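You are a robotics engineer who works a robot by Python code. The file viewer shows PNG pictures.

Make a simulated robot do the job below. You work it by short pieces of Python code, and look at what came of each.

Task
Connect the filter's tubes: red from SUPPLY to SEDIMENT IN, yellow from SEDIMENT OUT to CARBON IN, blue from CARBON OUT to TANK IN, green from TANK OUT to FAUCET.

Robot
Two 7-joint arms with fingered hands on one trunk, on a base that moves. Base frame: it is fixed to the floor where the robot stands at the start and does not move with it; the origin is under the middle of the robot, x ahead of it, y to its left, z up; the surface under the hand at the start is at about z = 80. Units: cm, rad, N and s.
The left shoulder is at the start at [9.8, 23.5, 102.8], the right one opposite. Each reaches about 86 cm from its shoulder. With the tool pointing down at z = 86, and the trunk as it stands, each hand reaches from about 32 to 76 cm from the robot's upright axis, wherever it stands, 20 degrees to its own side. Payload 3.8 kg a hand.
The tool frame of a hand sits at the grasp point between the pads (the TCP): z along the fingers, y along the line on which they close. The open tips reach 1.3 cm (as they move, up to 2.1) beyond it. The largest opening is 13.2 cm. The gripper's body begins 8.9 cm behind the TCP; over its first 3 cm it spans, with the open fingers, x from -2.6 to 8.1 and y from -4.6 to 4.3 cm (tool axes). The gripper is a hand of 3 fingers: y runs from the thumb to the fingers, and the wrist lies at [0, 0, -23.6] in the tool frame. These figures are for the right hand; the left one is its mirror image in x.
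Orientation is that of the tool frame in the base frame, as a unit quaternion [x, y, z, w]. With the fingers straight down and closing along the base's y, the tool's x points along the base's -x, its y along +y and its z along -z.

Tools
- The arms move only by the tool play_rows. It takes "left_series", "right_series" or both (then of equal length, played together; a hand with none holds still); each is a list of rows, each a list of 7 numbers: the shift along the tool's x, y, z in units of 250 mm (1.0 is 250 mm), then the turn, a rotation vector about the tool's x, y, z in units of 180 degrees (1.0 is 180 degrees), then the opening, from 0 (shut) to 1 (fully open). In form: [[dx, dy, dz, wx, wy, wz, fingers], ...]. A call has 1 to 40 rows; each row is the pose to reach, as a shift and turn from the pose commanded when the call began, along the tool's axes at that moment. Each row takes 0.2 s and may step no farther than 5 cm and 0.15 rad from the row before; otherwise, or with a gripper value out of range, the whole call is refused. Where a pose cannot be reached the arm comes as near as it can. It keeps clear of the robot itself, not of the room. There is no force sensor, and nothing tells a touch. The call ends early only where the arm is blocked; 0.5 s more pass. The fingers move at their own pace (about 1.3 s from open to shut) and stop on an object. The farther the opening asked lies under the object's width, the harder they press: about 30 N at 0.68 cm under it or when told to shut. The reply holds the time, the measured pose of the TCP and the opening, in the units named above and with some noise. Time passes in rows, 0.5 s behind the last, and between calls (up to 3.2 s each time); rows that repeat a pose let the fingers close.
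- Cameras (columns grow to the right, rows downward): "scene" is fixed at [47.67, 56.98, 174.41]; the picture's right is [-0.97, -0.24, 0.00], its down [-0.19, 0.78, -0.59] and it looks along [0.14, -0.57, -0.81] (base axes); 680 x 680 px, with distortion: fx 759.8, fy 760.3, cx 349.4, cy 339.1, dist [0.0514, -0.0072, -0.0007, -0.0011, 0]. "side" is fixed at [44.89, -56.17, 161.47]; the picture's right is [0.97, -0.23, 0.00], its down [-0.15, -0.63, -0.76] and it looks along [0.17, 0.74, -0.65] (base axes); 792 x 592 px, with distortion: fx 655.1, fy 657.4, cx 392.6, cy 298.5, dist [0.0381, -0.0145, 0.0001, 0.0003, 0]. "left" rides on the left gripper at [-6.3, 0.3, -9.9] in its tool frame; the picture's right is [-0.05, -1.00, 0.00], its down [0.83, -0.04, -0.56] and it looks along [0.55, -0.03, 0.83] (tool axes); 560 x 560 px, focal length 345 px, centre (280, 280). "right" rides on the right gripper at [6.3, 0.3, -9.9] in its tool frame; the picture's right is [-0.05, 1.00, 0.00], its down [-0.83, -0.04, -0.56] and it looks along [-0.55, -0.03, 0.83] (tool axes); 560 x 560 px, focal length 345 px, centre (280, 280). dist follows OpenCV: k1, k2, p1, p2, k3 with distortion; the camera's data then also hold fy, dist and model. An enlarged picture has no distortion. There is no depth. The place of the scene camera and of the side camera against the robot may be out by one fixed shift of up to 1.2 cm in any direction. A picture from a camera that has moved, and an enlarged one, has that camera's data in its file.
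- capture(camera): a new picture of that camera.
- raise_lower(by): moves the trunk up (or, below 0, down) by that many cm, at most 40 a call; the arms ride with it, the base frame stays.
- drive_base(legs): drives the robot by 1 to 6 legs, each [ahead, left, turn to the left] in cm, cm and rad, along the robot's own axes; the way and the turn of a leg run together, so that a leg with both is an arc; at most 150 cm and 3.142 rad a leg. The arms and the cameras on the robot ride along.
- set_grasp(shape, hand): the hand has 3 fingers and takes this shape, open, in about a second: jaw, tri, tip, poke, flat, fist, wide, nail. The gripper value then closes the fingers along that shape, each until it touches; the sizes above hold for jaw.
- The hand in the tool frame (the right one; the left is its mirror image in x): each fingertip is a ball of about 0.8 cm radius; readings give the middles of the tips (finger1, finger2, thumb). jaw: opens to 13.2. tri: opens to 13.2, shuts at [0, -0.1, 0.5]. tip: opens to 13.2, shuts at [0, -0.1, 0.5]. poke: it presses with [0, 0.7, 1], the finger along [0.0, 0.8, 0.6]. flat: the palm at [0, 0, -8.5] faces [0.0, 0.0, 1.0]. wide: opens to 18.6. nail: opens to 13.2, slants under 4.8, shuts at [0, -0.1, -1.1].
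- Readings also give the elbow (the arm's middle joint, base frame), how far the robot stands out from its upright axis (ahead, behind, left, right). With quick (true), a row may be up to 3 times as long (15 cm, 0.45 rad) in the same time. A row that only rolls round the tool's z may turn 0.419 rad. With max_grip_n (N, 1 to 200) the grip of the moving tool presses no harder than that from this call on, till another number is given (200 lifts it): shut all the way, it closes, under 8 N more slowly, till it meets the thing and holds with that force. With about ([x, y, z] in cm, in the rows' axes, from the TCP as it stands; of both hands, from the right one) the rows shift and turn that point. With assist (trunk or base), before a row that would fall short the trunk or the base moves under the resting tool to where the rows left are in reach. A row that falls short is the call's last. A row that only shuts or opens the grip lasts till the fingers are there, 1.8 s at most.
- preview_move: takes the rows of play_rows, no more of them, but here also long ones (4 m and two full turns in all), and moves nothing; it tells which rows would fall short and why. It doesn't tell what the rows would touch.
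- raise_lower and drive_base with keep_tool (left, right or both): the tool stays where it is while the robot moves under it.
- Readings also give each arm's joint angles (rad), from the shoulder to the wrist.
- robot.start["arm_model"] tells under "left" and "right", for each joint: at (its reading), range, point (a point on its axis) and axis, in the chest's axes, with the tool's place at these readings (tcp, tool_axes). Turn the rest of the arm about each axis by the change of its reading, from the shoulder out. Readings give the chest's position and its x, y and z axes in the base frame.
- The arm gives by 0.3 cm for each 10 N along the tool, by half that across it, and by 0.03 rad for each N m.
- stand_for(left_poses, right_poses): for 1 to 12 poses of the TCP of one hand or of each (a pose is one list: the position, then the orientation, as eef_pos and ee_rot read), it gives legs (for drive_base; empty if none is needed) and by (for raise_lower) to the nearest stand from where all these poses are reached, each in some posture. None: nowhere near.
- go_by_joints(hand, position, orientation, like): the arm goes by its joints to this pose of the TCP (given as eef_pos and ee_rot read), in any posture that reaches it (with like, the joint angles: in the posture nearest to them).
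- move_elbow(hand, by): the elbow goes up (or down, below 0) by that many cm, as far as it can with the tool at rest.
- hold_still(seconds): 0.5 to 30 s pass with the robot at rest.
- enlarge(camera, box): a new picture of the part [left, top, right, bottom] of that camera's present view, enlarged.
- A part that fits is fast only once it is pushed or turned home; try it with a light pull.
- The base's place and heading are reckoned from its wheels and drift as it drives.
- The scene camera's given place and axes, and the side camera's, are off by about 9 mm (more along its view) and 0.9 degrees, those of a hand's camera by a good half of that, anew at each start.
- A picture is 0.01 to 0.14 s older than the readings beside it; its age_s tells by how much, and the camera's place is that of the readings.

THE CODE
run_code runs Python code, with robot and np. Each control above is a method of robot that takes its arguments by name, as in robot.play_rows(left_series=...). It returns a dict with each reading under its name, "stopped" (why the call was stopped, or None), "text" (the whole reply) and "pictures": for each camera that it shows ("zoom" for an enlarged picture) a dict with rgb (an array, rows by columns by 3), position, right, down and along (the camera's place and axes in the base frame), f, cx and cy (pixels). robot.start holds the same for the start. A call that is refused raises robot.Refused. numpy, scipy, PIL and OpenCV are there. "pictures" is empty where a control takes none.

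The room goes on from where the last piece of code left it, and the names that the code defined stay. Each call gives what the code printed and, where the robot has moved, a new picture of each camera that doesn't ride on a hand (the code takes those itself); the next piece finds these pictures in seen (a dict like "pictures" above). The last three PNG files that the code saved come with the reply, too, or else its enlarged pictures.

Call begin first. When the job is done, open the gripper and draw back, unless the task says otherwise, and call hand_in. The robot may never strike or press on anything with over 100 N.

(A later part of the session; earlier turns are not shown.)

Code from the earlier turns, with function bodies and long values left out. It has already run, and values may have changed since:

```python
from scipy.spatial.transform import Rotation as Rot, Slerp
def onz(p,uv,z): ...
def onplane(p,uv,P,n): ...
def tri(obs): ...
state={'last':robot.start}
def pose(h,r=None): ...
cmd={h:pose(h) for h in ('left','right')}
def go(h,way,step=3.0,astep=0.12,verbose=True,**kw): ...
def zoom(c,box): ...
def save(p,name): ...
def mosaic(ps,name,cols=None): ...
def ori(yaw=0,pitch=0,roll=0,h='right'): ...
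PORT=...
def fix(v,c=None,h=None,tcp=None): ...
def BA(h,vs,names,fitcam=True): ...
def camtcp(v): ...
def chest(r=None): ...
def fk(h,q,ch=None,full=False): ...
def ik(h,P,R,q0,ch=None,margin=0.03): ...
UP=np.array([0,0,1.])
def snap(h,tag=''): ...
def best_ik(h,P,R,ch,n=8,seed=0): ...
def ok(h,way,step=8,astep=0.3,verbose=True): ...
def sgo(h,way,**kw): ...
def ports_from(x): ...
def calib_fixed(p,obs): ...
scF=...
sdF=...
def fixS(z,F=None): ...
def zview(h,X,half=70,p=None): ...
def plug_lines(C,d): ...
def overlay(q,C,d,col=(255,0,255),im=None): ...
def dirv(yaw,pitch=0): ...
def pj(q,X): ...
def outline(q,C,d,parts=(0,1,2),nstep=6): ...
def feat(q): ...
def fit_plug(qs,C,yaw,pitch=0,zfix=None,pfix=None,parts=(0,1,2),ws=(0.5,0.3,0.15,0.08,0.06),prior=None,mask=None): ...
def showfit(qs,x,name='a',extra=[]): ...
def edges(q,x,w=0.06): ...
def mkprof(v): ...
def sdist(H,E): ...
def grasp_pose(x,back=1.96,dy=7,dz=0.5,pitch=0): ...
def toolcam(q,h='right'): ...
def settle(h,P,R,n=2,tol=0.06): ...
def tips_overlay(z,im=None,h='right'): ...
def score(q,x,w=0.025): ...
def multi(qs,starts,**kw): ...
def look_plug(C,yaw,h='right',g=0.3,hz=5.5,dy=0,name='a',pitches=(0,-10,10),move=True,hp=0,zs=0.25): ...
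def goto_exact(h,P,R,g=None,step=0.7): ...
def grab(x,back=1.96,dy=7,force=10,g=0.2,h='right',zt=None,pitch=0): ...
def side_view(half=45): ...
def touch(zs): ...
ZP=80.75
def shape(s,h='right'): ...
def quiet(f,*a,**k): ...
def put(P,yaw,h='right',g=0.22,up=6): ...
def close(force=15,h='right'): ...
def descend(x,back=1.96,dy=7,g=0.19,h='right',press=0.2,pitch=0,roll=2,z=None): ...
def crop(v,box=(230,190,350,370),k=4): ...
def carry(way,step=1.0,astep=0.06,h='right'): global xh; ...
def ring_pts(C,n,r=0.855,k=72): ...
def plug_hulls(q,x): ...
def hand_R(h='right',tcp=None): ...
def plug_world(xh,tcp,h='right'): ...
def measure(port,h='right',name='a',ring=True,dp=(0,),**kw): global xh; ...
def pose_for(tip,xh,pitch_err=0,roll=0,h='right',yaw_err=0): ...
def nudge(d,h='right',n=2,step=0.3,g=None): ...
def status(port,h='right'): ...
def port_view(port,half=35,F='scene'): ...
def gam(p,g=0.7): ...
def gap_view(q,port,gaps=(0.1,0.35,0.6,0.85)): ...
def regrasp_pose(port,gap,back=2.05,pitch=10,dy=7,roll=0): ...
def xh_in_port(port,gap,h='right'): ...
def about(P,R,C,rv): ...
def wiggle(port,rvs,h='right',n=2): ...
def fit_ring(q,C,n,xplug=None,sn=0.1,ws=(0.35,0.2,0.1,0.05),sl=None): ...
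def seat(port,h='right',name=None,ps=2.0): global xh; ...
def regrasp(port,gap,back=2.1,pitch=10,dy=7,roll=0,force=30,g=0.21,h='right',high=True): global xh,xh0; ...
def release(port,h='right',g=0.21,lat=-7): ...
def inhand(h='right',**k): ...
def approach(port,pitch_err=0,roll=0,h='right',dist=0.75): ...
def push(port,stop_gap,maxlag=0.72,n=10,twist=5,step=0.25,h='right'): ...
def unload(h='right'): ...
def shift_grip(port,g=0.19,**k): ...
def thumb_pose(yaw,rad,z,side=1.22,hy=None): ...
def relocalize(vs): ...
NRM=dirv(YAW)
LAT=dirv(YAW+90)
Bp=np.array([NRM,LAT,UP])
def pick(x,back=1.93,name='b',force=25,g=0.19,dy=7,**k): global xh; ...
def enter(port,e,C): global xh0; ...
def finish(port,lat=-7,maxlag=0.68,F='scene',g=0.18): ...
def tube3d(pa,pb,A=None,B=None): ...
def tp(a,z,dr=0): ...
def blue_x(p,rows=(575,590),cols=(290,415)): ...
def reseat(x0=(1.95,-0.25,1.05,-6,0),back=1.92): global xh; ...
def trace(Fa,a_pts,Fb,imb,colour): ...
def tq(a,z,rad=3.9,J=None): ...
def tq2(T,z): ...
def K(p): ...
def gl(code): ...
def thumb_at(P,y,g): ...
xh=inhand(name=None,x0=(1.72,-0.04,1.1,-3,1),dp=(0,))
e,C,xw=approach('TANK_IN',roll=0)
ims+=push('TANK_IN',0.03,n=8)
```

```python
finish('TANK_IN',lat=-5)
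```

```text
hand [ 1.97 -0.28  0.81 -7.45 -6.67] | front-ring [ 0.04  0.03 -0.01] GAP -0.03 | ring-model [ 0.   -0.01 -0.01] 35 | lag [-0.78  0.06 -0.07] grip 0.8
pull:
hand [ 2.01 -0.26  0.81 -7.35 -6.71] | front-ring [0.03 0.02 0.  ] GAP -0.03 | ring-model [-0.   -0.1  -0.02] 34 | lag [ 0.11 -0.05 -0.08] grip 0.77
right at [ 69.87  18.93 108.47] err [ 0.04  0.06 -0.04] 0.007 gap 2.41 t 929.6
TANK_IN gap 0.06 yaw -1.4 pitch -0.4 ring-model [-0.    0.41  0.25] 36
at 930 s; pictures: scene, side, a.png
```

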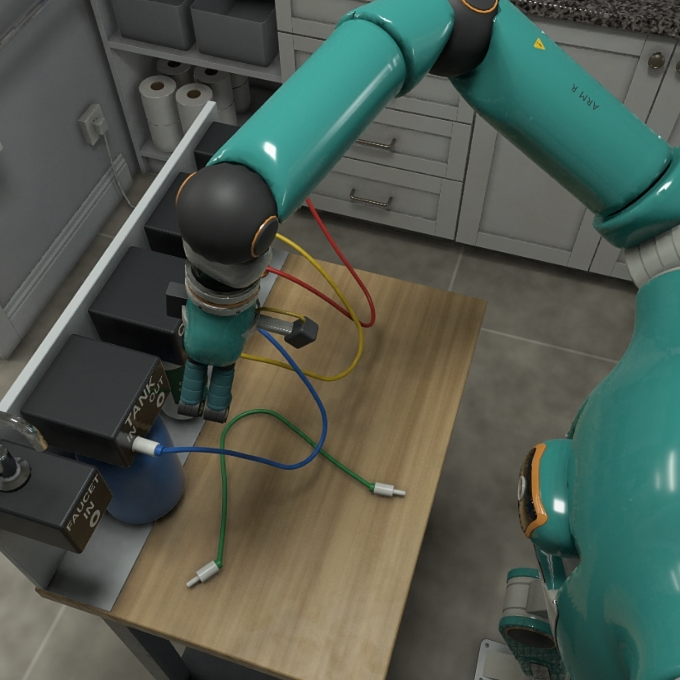

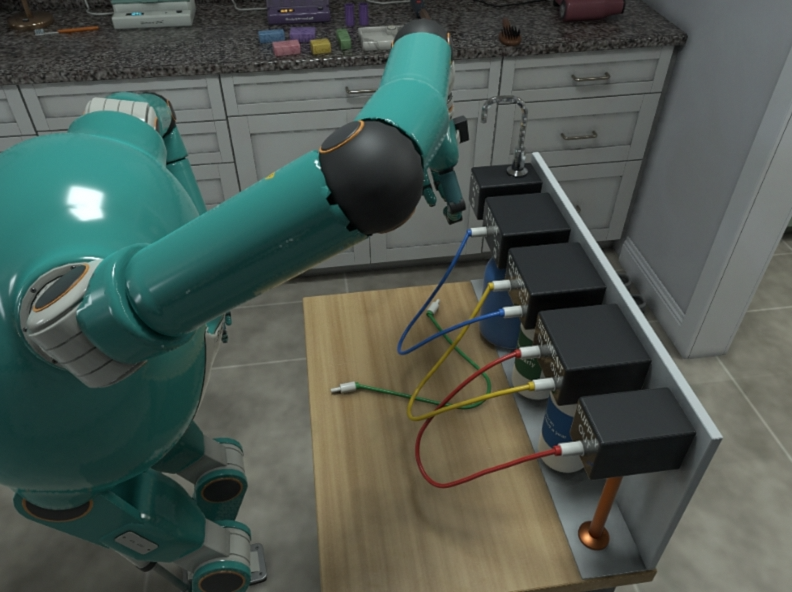

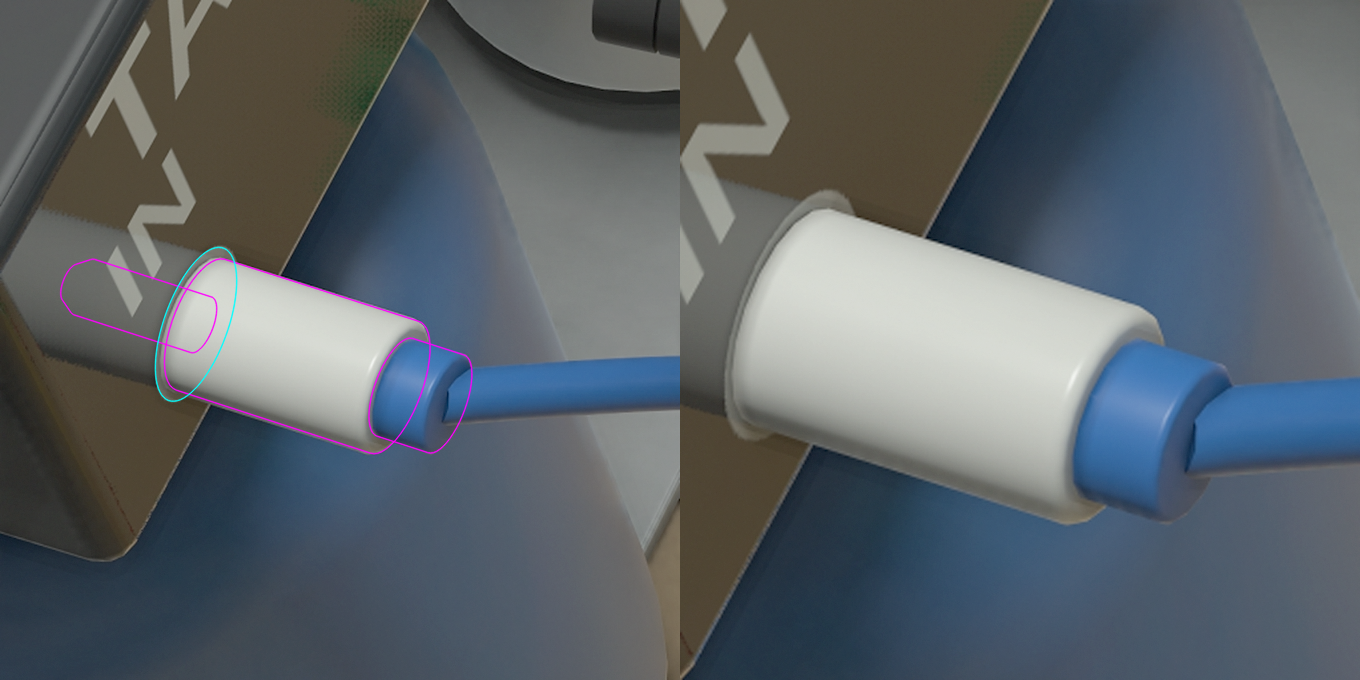

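```python
zc=fixS(zoom('scene',(0,400,150,550)),scF); zs=fixS(zoom('side',(440,85,600,215)),sdF); mosaic([zc,zs],'a')
print(PORT)
for pt in (0,7):
    P=PORT['FAU']-2.0*NRM-1.1*UP
    print(pt,ok('right',[((70,30,104),ori(0,pt),0.2),(P-4*NRM,ori(2,pt),0.2),(P+0.8*NRM,ori(2,pt),0.2)]))
```

```text
{'SUP': array([ 74.78, -18.56, 100.59]), 'SED_IN': array([ 75.94,  -3.48, 100.6 ]), 'SED_OUT': array([ 75.62,  -9.08, 100.53]), 'CAR_IN': array([ 77.1 ,   9.81, 100.46]), 'CAR_OUT': array([ 76.69,   4.25, 100.46]), 'TANK_IN': array([ 78.22,  23.18, 100.51]), 'TANK_OUT': array([ 77.69,  17.61, 100.6 ]), 'FAU': array([ 78.87,  31.71, 100.6 ])}
0 True
7 True
at 930 s; pictures: scene, side, a.png
```

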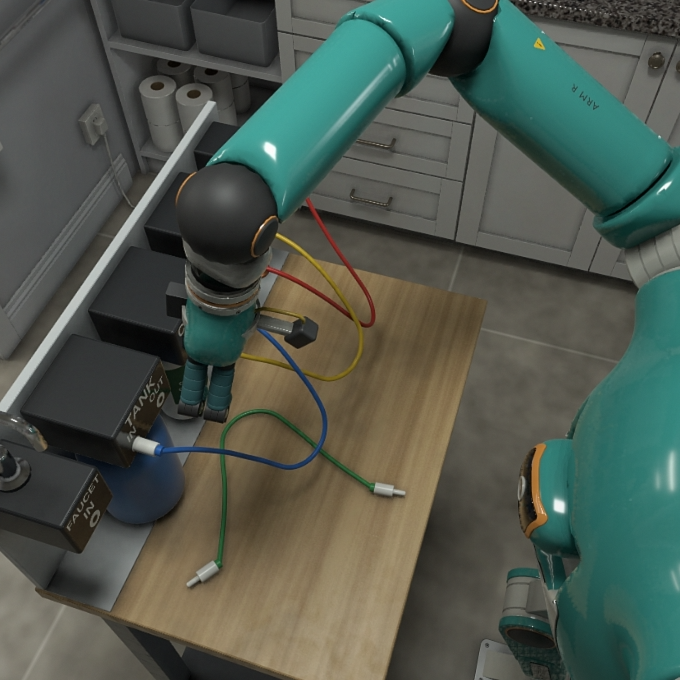

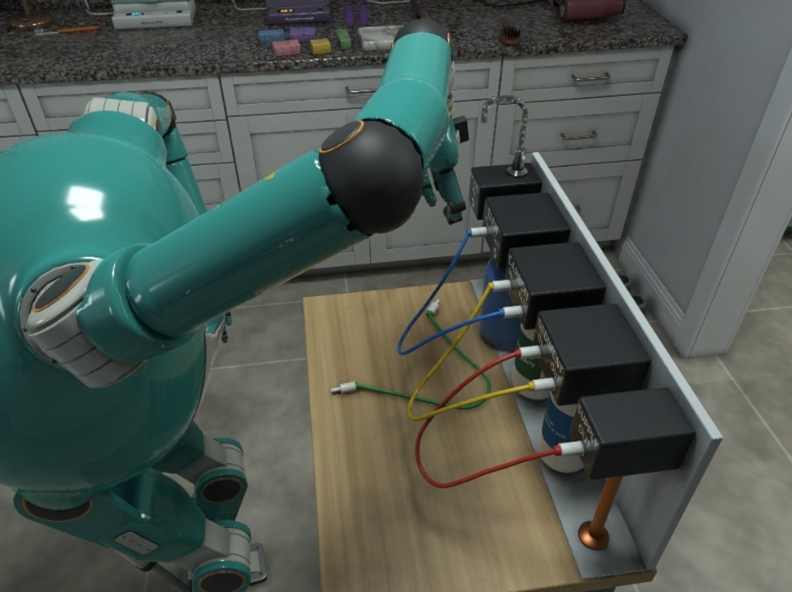

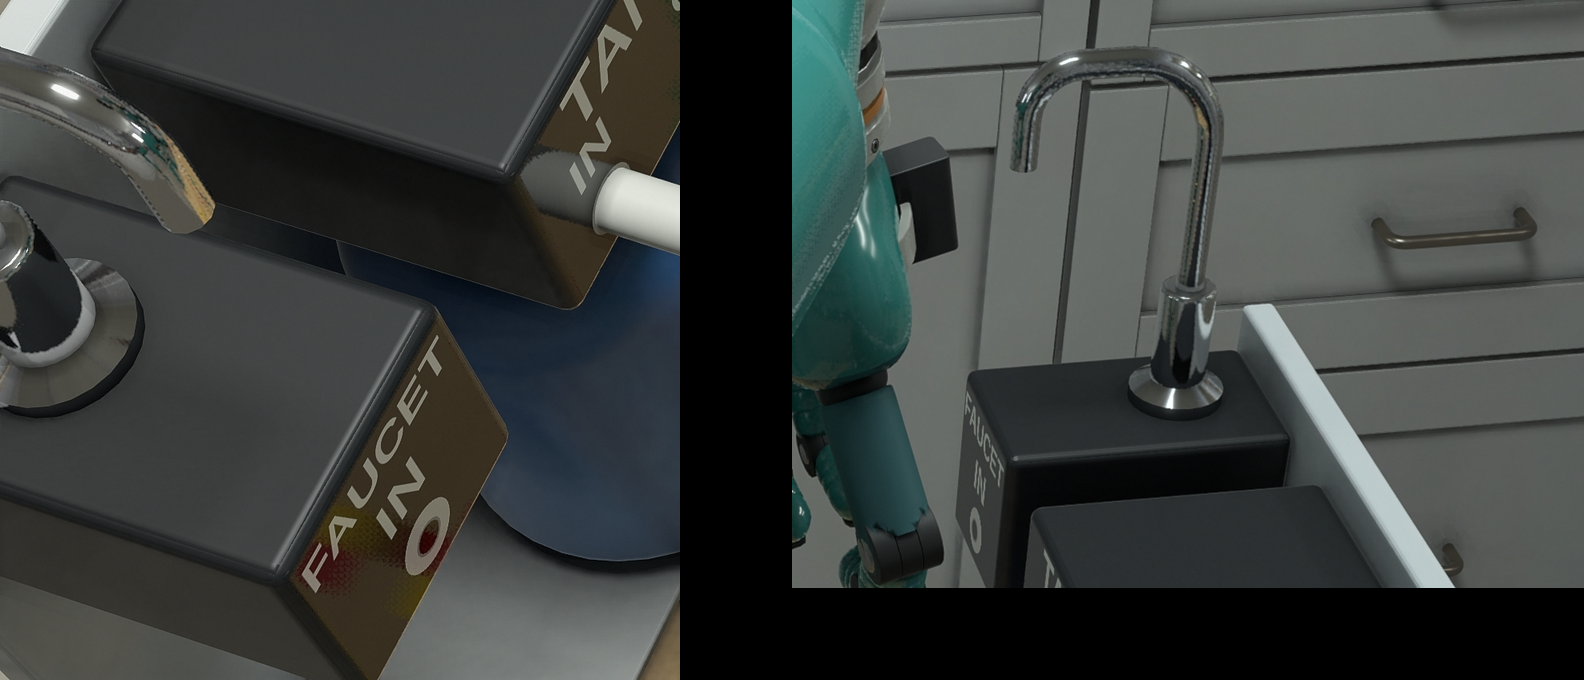

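```python
O,rs_=tri([(zc,(190,215)),(zs,(232,170))]); print('outlet',O,rs_,Bp@(O-PORT['FAU']))
print('ring',tri([(zc,(428,535)),(zs,(183,530))]))
print('arc top',Bp@(onplane(zs,(240,85),O,LAT)-PORT['FAU']),Bp@(onplane(zs,(330,55),O,LAT)-PORT['FAU']), 'head top',Bp@(onplane(zs,(178,372),O+3.5*LAT,LAT)-PORT['FAU']))
P,Rr=pose('right'); Rh=hand_R()
for uv in ((157,153),(166,246),(143,137)):
    X=onplane(zs,uv,P+Rh.apply([0,-1 if uv[1]!=137 else 1,0]),Rh.apply([0,1,0])); print(uv,Rh.inv().apply(X-P))
```

```text
outlet [ 79.5   31.93 114.72] [0.23 0.23] [ 0.61  0.27 14.12]
ring (array([ 78.99,  32.08, 100.36]), array([0.17, 0.17]))
arc top [ 0.4   0.27 17.04] [ 3.38  0.27 17.89] head top [0.18 3.77 4.36]
(157, 153) [ 3.96 -1.   13.58]
(166, 246) [ 3.96 -1.   10.58]
(143, 137) [ 4.31  1.   13.02]
at 930 s; pictures: none, as the robot has not moved
```

```python
for uv in ((96,140),(94,105),(92,70),(90,40),(92,10)):
    X=onplane(zs,uv,P,Rh.apply([0,1,0])); print(uv,Rh.inv().apply(X-P))
sp=[np.array([0.6,0.27,z_]) for z_ in np.arange(14.1,17,0.3)]+[np.array([0.6+2*(1-np.cos(t)),0.27,16.2+2*np.sin(t)]) for t in np.linspace(0,1.5,8)]
def clear(roll,pitch,gap,back):
    Rq=Rot.from_euler('x',roll,degrees=True)*Rot.from_euler('y',-pitch,degrees=True); T=np.array([-gap,0,0])-Rq.apply([back,-0.15,1.1]); out=[]
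    for s in sp:
        q=Rq.inv().apply(s-T); dw=np.hypot(q[0],q[1])-3.6-0.45
        db=np.linalg.norm(np.maximum(np.abs(q-[3.2,0,12.1])-[1.1,1.3,1.6],0))-0.45; out.append((dw,db))
    return np.min(out,0)
for ro in (0,12,16,20):
    print(ro,clear(ro,0,0.6,1.8),clear(ro,7,0,2.0))
```

```text
(96, 140) [ 2.54  0.   13.98]
(94, 105) [ 2.6   0.   15.06]
(92, 70) [ 2.65  0.   16.12]
(90, 40) [ 2.69  0.   17.01]
(92, 10) [ 2.84  0.   17.86]
0 [-1.05  1.05] [0.27 0.87]
12 [0.23 1.63] [1.19 1.54]
16 [0.95 2.39] [1.78 2.34]
20 [1.72 3.22] [2.42 3.2 ]
at 930 s; pictures: none, as the robot has not moved
```

```python
zc=fixS(zoom('scene',(170,530,250,610)),scF)
Cf=onz(scF,(200,577),ZP); Cb=onz(scF,(216,566),ZP); yw=np.degrees(np.arctan2(*(Cf-Cb)[[1,0]])); print(Cf,Cb,yw)
sgo('right',[((69,28,108),ori(35,0,0),0.25),((69.5,29.5,100),ori(55,0,0),0.25),((71,29,91),ori(57,0,0),0.28)],step=2.0)
x=look_plug(Cf-[0,0.5,0],yw,dy=7,pitches=(0,),hz=4.5,g=0.28)
```

```text
[72.4  29.85 80.75] [70.96 28.17 80.75] 49.507908478523134
right at [71.01 29.   91.01] err [0.01 0.   0.01] 0.007 gap 3.58 t 933.1
0.48 [72.51 29.37 80.9  50.6   0.3 ]
0.48 [72.51 29.37 80.91 50.6   0.31]
0.48 [72.51 29.37 80.9  50.6   0.3 ]
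at 934 s; pictures: scene, side, a.png
```

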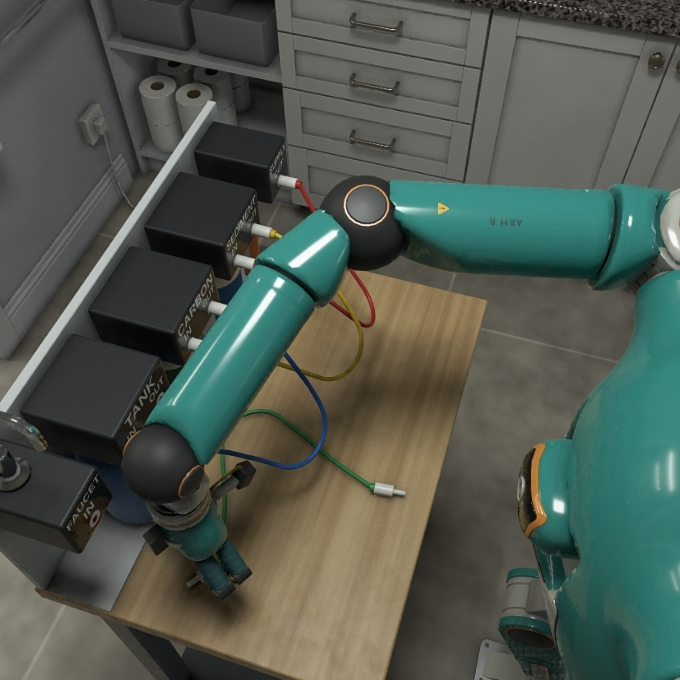

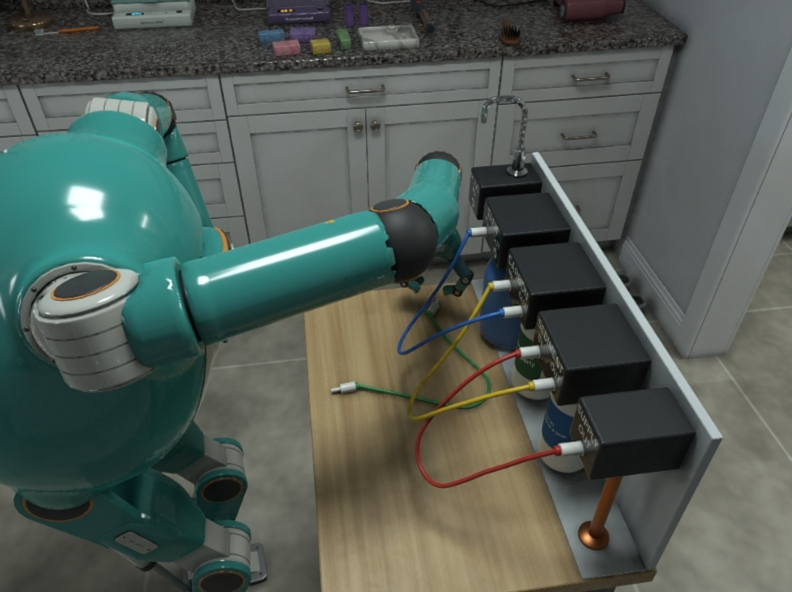

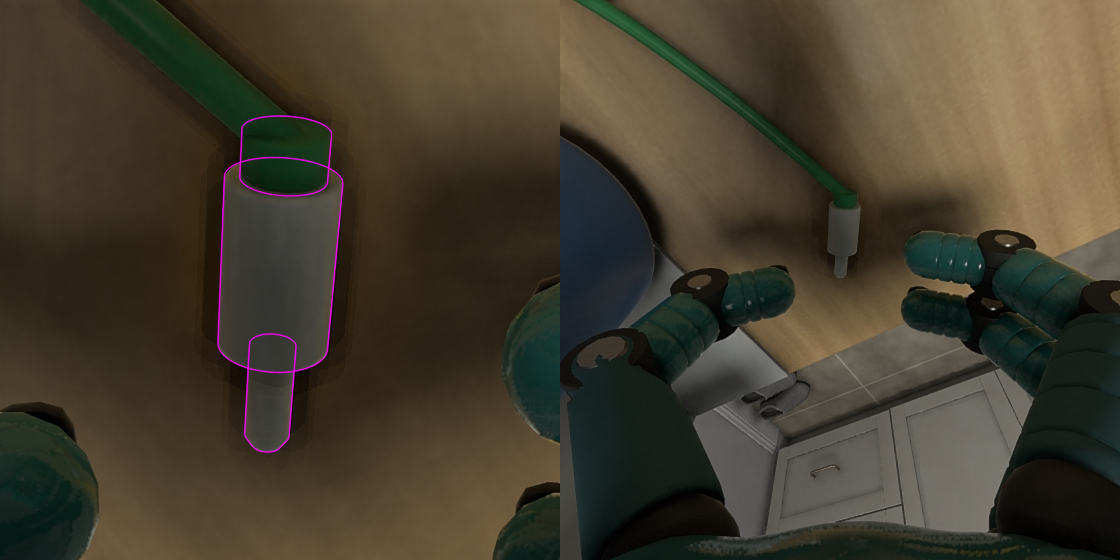

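```python
pick(x,back=1.88)
if abs(xh[2]-1.08)<0.3 and abs(xh[3]+6)<5:
    carry([((70,31,86),ori(42)),((68.5,32.5,93),ori(22)),((69,32.5,99.6),ori(4))],step=0.8,astep=0.05)
save(zoom('side',(280,220,560,440)),'c')
```

```text
right at [71.45 27.94 79.68] err [-0.08  0.04  0.31] 0.004 gap 2.57 t 936.3
aim [71.33 27.9  79.6 ]
before closing [ 1.75 -0.2   1.12 -6.85  0.16]
right at [71.35 27.89 79.5 ] err [-0.11  0.11  0.13] 0.006 gap 1.14 t 939.4
[[1.22, 1.24, -1.19], [-1.24, 1.13, -1.2], [0.05, -1.28, -1.49]]
right at [71.38 27.77 81.86] err [-0.08 -0.01  0.09] 0.005 gap 0.94 t 942.0
[[1.2, 1.2, -1.13], [-1.28, 1.16, -1.13], [0.06, -1.39, -1.35]]
0.393 [ 2.02 -0.25  1.08 -8.69  0.22]
0.392 [ 2.02 -0.25  1.08 -8.7   0.22]
0.389 [ 2.13 -0.26  0.98 -8.62 -0.34]
[70 31 86] plug [ 2.07 -0.25  1.02 -8.82  0.73] gap 0.88 [ 1.2  -1.13  1.16 -1.13 -1.15 -1.3 ]
[68.5 32.5 93. ] plug [ 2.06 -0.26  1.03 -8.86  0.49] gap 0.88 [ 1.2  -1.13  1.16 -1.13 -1.15 -1.3 ]
[69.  32.5 99.6] plug [ 2.07 -0.26  1.04 -9.25  0.35] gap 0.87 [ 1.2  -1.13  1.16 -1.13 -1.15 -1.3 ]
at 954 s; pictures: scene, side, b.png, a.png, c.png
```

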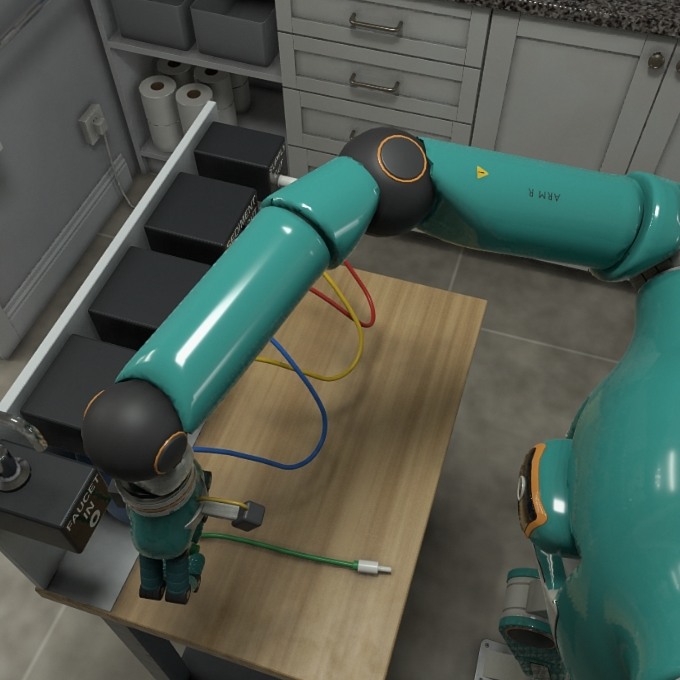

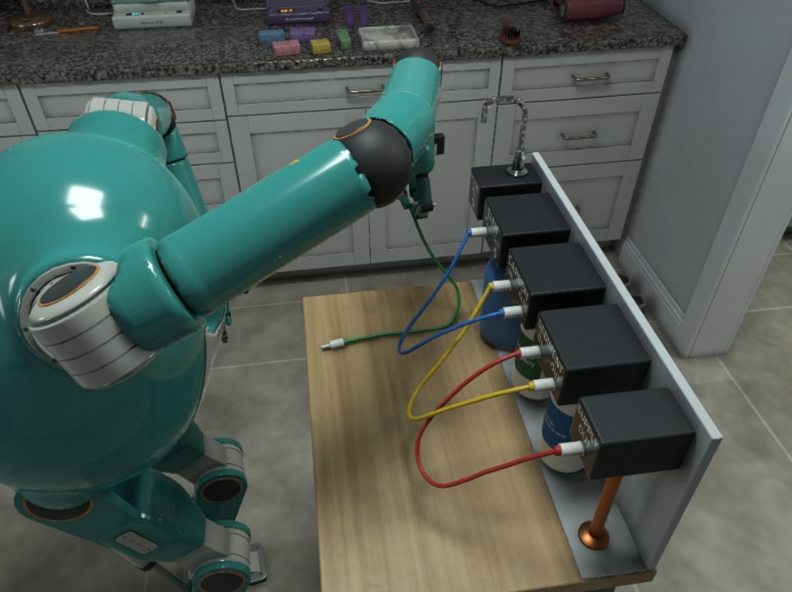

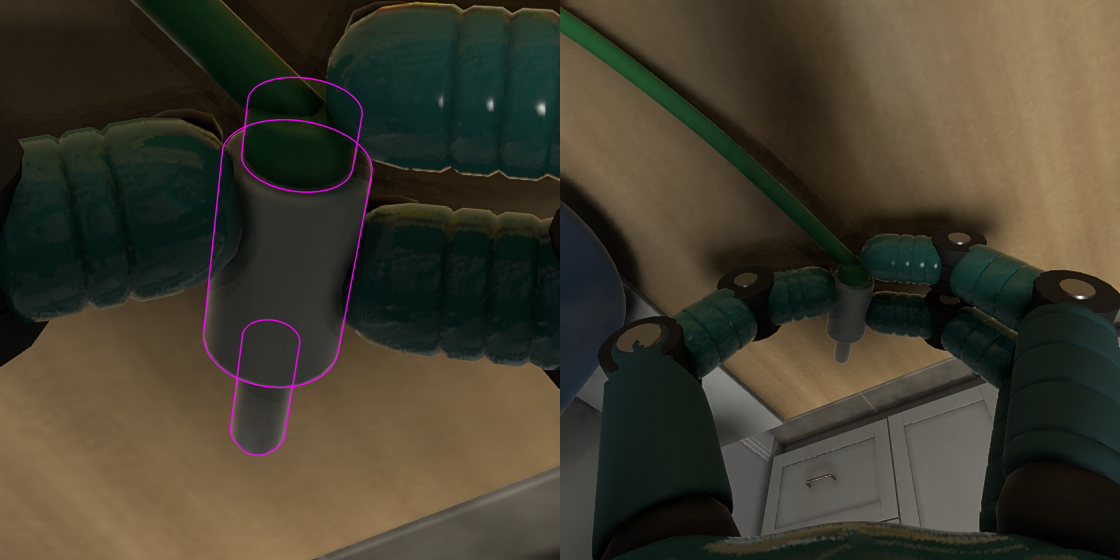

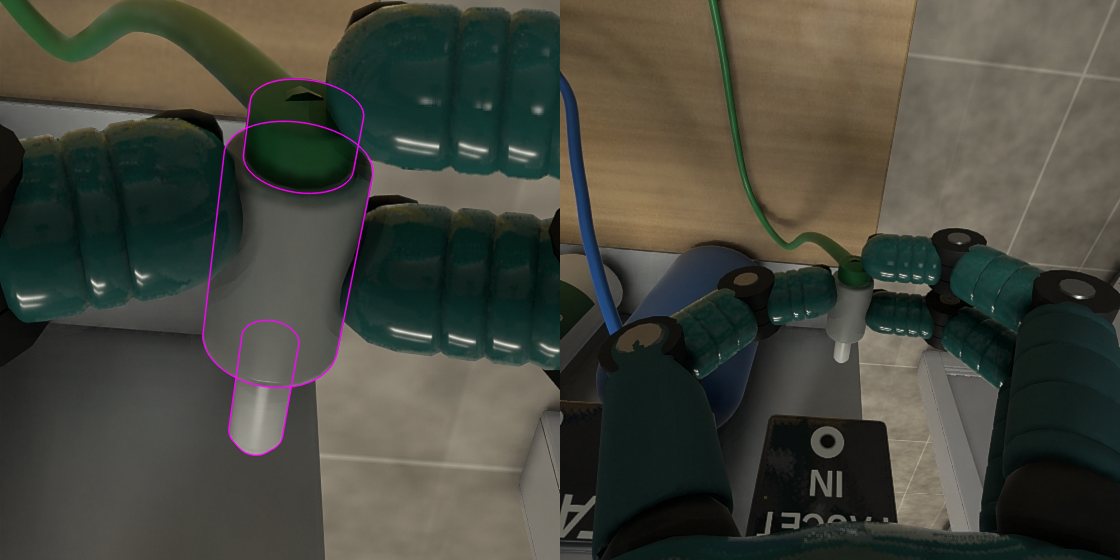

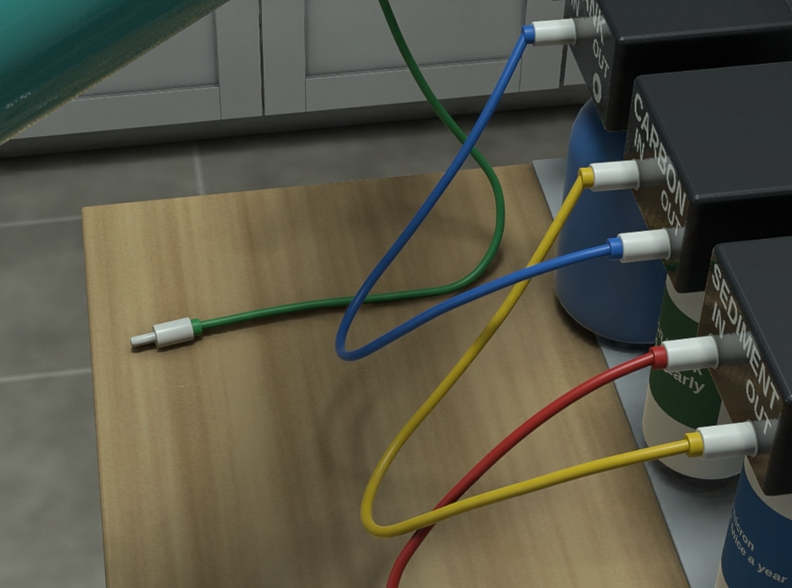

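```python
e,C,xw=approach('FAU',roll=14)
save(zoom('side',(420,85,600,260)),'b')
```

```text
in hand [ 2.08 -0.27  1.02 -9.43  0.63] | axis err yaw -0.4 pitch -0.0 | tip-port (in,left,up) [-0.93 -0.06  0.19] | ring-model [ 0.16  0.11 -0.14] [62, 0.0026782331319223254]
at 965 s; pictures: scene, side, a.png, b.png
```

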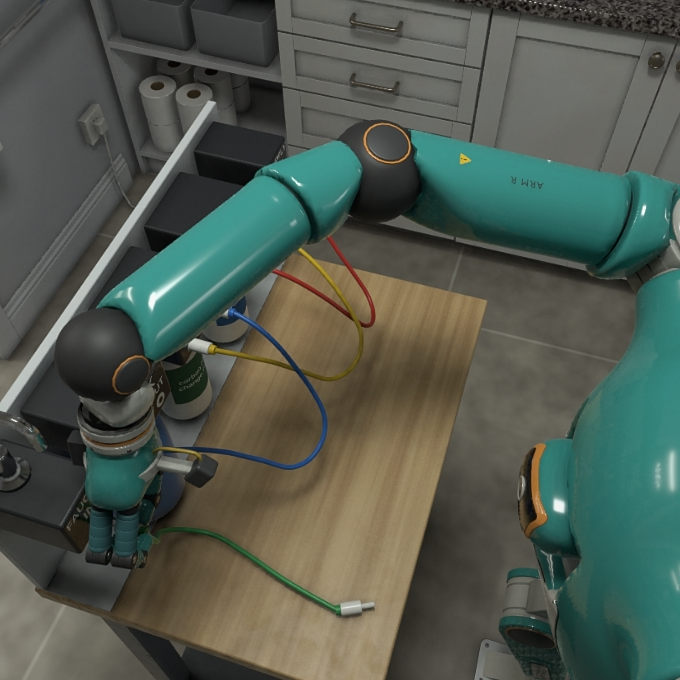

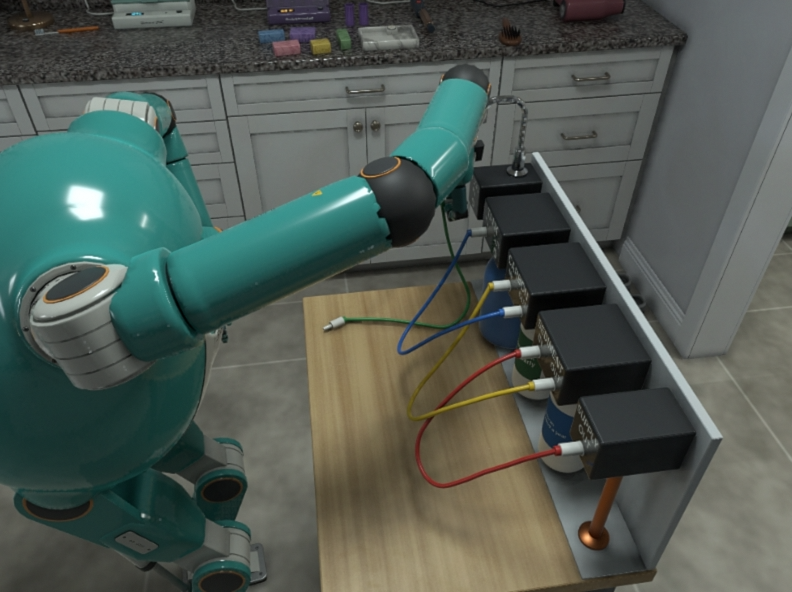

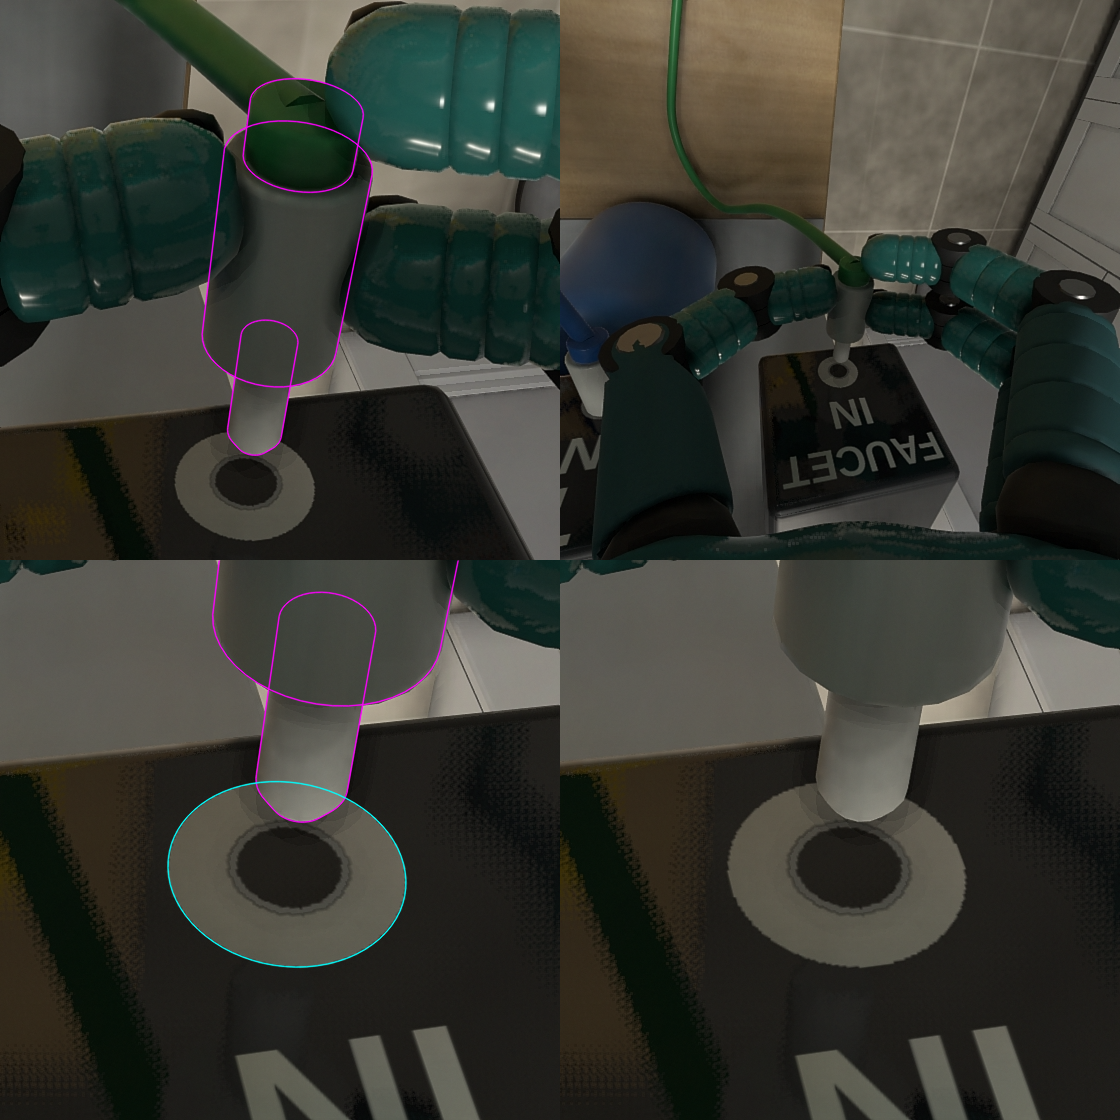

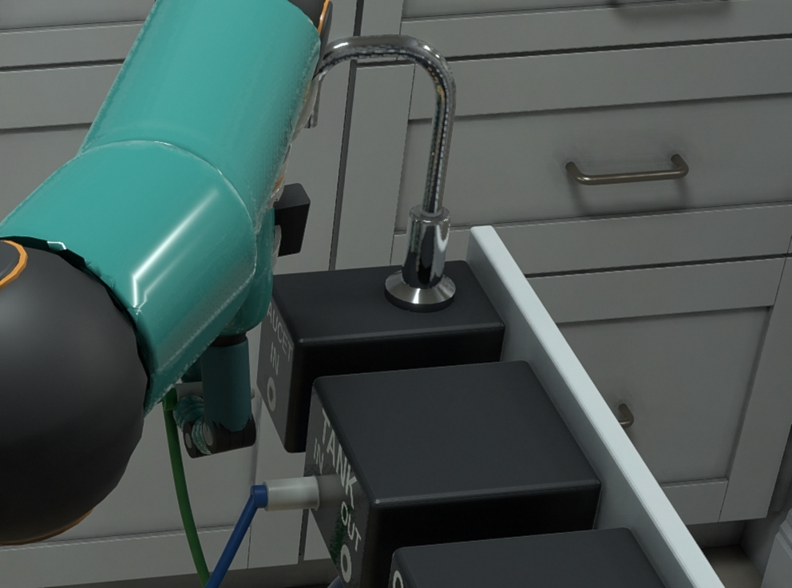

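```python
ims=enter('FAU',e,C)
if abs(state['lag'][0]-state['lag0'][0])<0.3:
    ims+=push('FAU',0.68,maxlag=0.6)
mosaic([ims[1],ims[2],ims[-1]],'a')
```

```text
tip (if no slip) [-0.22  0.06 -0.08] lag [ 0.02  0.13 -0.09] gap 0.87
tip (if no slip) [ 0.11 -0.03 -0.11] lag [-0.07  0.03 -0.12] gap 0.87
hand [ 2.08 -0.27  1.03 -9.49  0.87] | front-ring [-1.19  0.04 -0.03] GAP 1.22 | ring-model [ 0.04 -0.04 -0.01] 58 | lag [-0.04  0.05 -0.06] grip 0.87
lag0 [-0.02  0.1  -0.05]
hand [  2.06  -0.29   1.03 -10.19   0.67] | front-ring [-1.03  0.05 -0.01] GAP 1.04 | ring-model [ 0.03 -0.   -0.03] 54 | lag [-0.13  0.12 -0.05] grip 0.82
hand [  2.05  -0.32   1.03 -10.94   0.7 ] | front-ring [-1.06  0.05  0.09] GAP 0.97 | ring-model [-0.01  0.01 -0.05] 51 | lag [-0.44  0.16  0.03] grip 0.85
hand [ 2.07 -0.28  1.03 -9.71  0.65] | front-ring [-0.63  0.03  0.04] GAP 0.59 | ring-model [ 0.    0.   -0.04] 37 | lag [-0.17  0.08 -0.03] grip 0.8
at 977 s; pictures: scene, side, a.png
```

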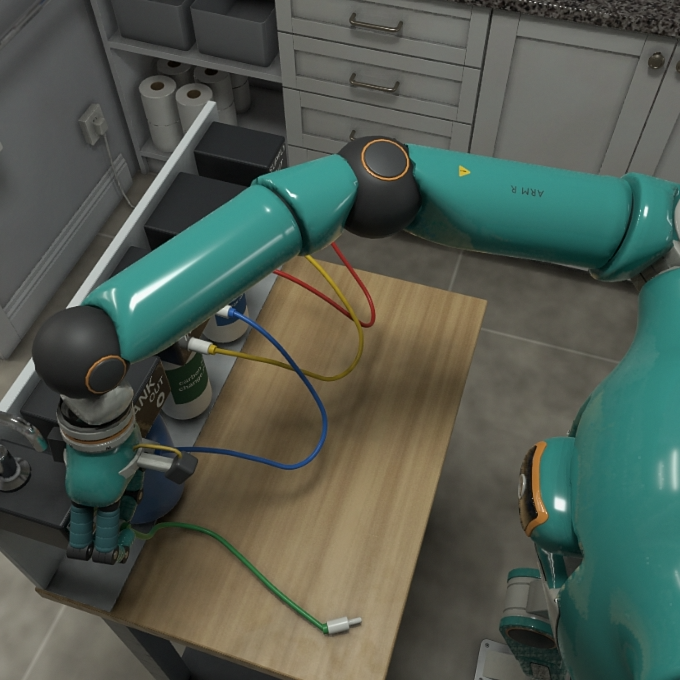

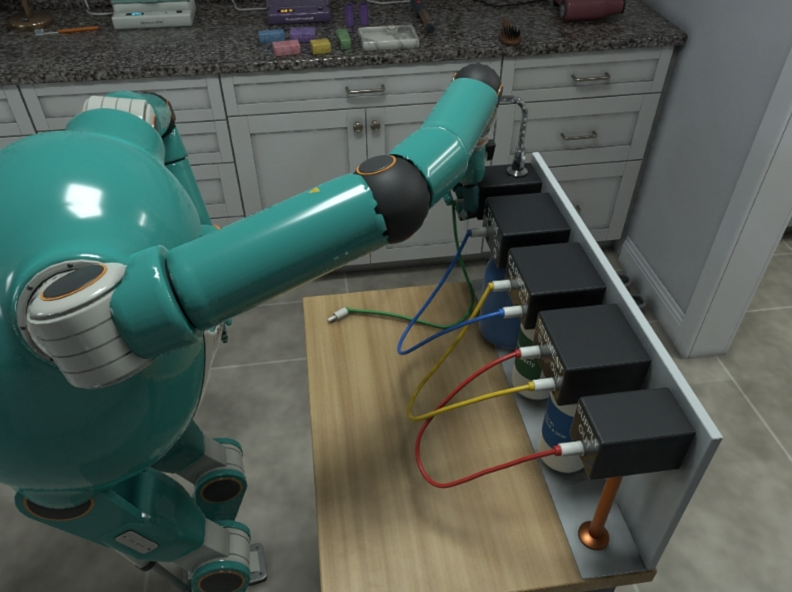

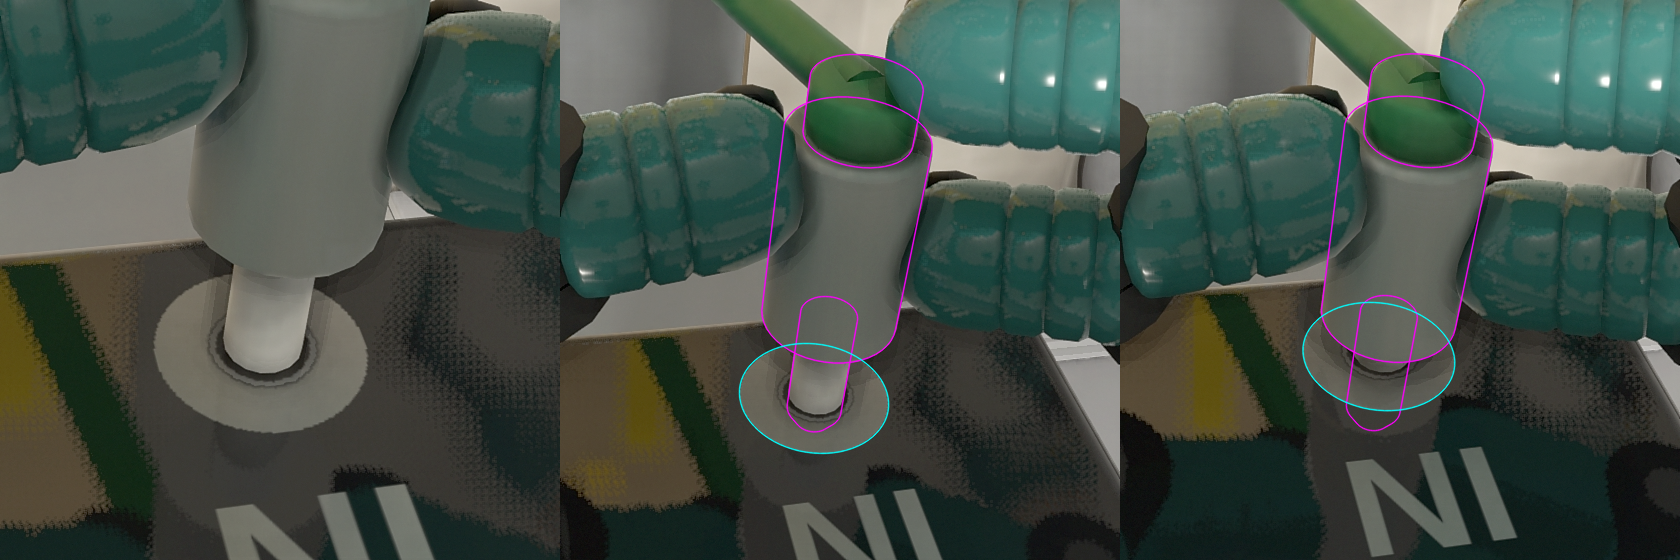

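```python
ims=shift_grip('FAU',back=2.0,pitch=7,roll=14,g=0.18)
ims+=push('FAU',0.03,n=8)
mosaic([ims[0]]+ims[-2:],'a')
```

```text
FAU gap 0.56 yaw -0.1 pitch -0.5 ring-model [ 0.   -0.17  0.07] 37
correct [-0.05 -0.1   0.03]
right at [76.36 32.29 99.4 ] err [-0.12  0.11 -0.02] 0.002 gap 0.8 t 983.7
[[1.21, 1.12, -1.05], [-1.18, 1.23, -1.1], [-0.02, -1.33, -1.3]]
xh0 [ 2.16 -0.25  0.9  -6.72 -5.32]
hand [ 2.18 -0.22  0.91 -6.98 -5.11] | front-ring [-0.54  0.03 -0.  ] GAP 0.54 | ring-model [0.   0.   0.02] 35 | lag [-0.11  0.08  0.02] grip 0.8
hand [ 2.16 -0.25  0.92 -7.75 -5.14] | front-ring [-0.54  0.04  0.  ] GAP 0.53 | ring-model [0.   0.01 0.02] 37 | lag [-0.33  0.14  0.02] grip 0.77
hand [ 2.16 -0.23  0.92 -8.04 -4.84] | front-ring [-0.44  0.08 -0.05] GAP 0.51 | ring-model [ 0.01 -0.01 -0.01] 37 | lag [-0.49  0.14 -0.07] grip 0.76
hand [ 2.14 -0.24  0.92 -8.32 -4.99] | front-ring [-0.28  0.08 -0.05] GAP 0.34 | ring-model [ 0.01  0.04 -0.03] 35 | lag [-0.56  0.19 -0.09] grip 0.77
hand [ 2.16 -0.25  0.92 -8.52 -5.28] | front-ring [-0.13  0.1  -0.09] GAP 0.24 | ring-model [ 0.01 -0.18  0.04] 37 | lag [-0.64 -0.02 -0.06] grip 0.76
hand [ 2.14 -0.23  0.9  -8.25 -5.32] | front-ring [ 0.06  0.11 -0.11] GAP 0.07 | ring-model [ 0.01 -0.15 -0.02] 36 | lag [-0.57  0.   -0.12] grip 0.76
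hand [ 2.11 -0.25  0.91 -8.77 -5.35] | front-ring [ 0.15  0.09 -0.13] GAP -0.00 | ring-model [ 0.02 -0.05  0.02] 35 | lag [-0.65  0.12 -0.11] grip 0.77
at 994 s; pictures: scene, side, a.png
```

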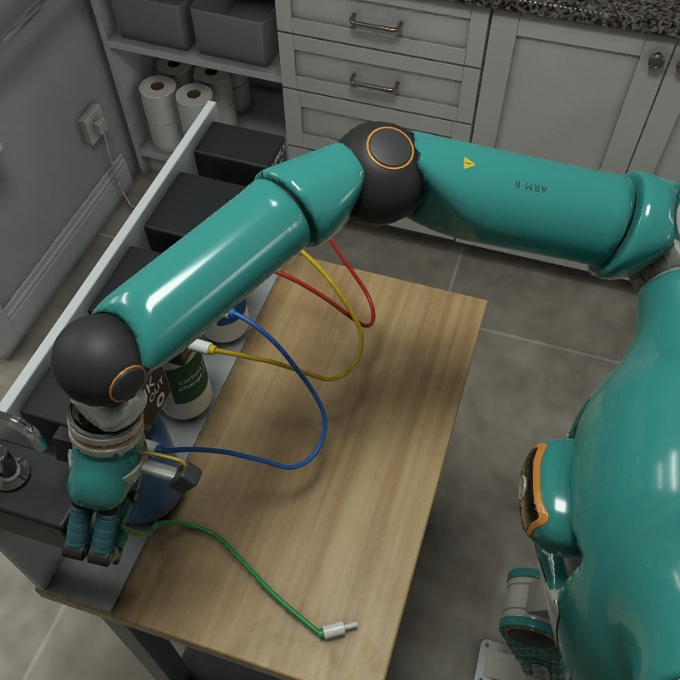

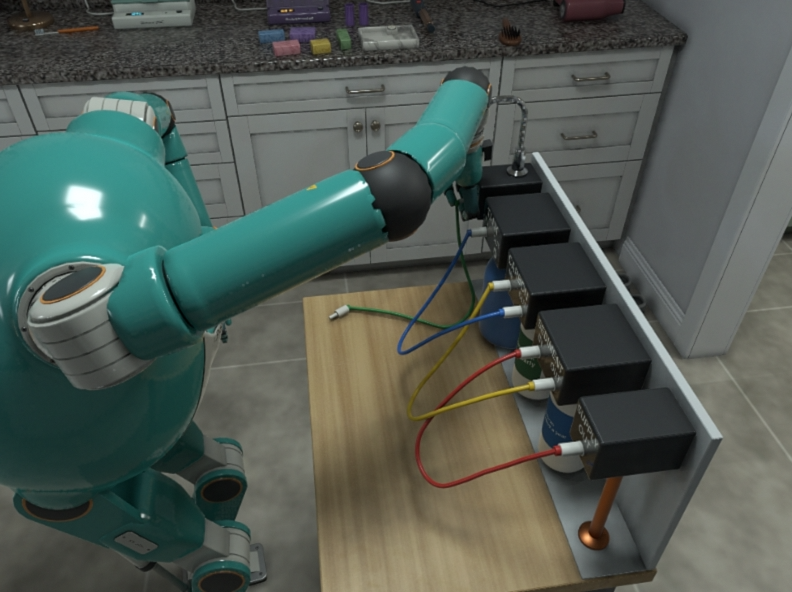

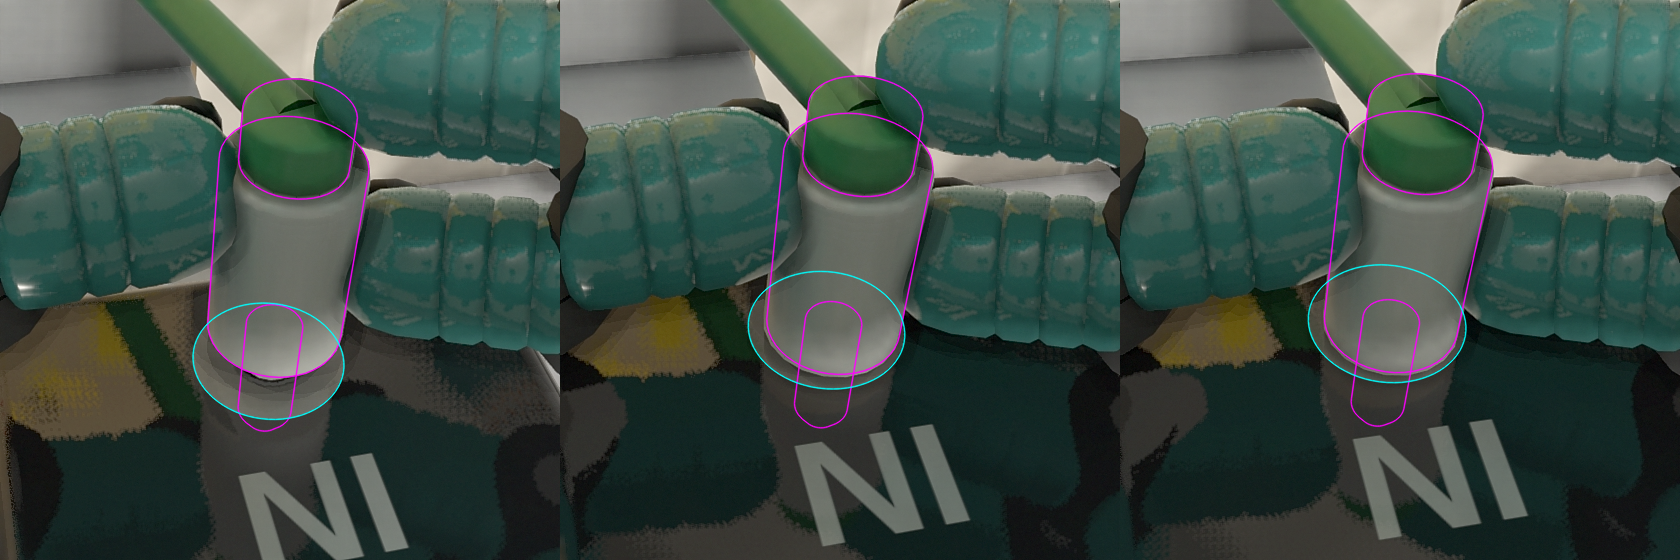

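```python
release0=release
def release(port,h='right',g=0.21,lat=-7):
    go(h,[(None,None,g,3)],verbose=False); nudge((-0.4,0,0))
    c=cmd[h][0]; u=hand_R().apply([0,0,1.])
    sgo(h,[(c+2.2*u-0.3*NRM,None,g),(c+3*u-4*NRM,None,g),(PORT[port]-12*NRM+7*UP+lat*LAT,ori(5,10),g)],step=1.0)
finish('FAU',lat=-4)
release=release0
```

```text
hand [ 2.17 -0.23  0.9  -8.14 -5.51] | front-ring [ 0.22  0.12 -0.16] GAP -0.04 | ring-model [ 0.02 -0.04  0.03] 35 | lag [-0.73  0.12 -0.12] grip 0.77
pull:
hand [ 2.19 -0.22  0.9  -8.42 -5.52] | front-ring [ 0.16  0.08 -0.15] GAP 0.01 | ring-model [ 0.02 -0.06  0.02] 36 | lag [ 0.09  0.08 -0.13] grip 0.72
right at [ 66.67  28.74 107.55] err [-0.02 -0.05  0.05] 0.002 gap 2.51 t 1002.5
FAU gap 0.06 yaw -1.1 pitch -0.4 ring-model [-0.    0.4   0.24] 37
at 1002 s; pictures: scene, side, a.png
```

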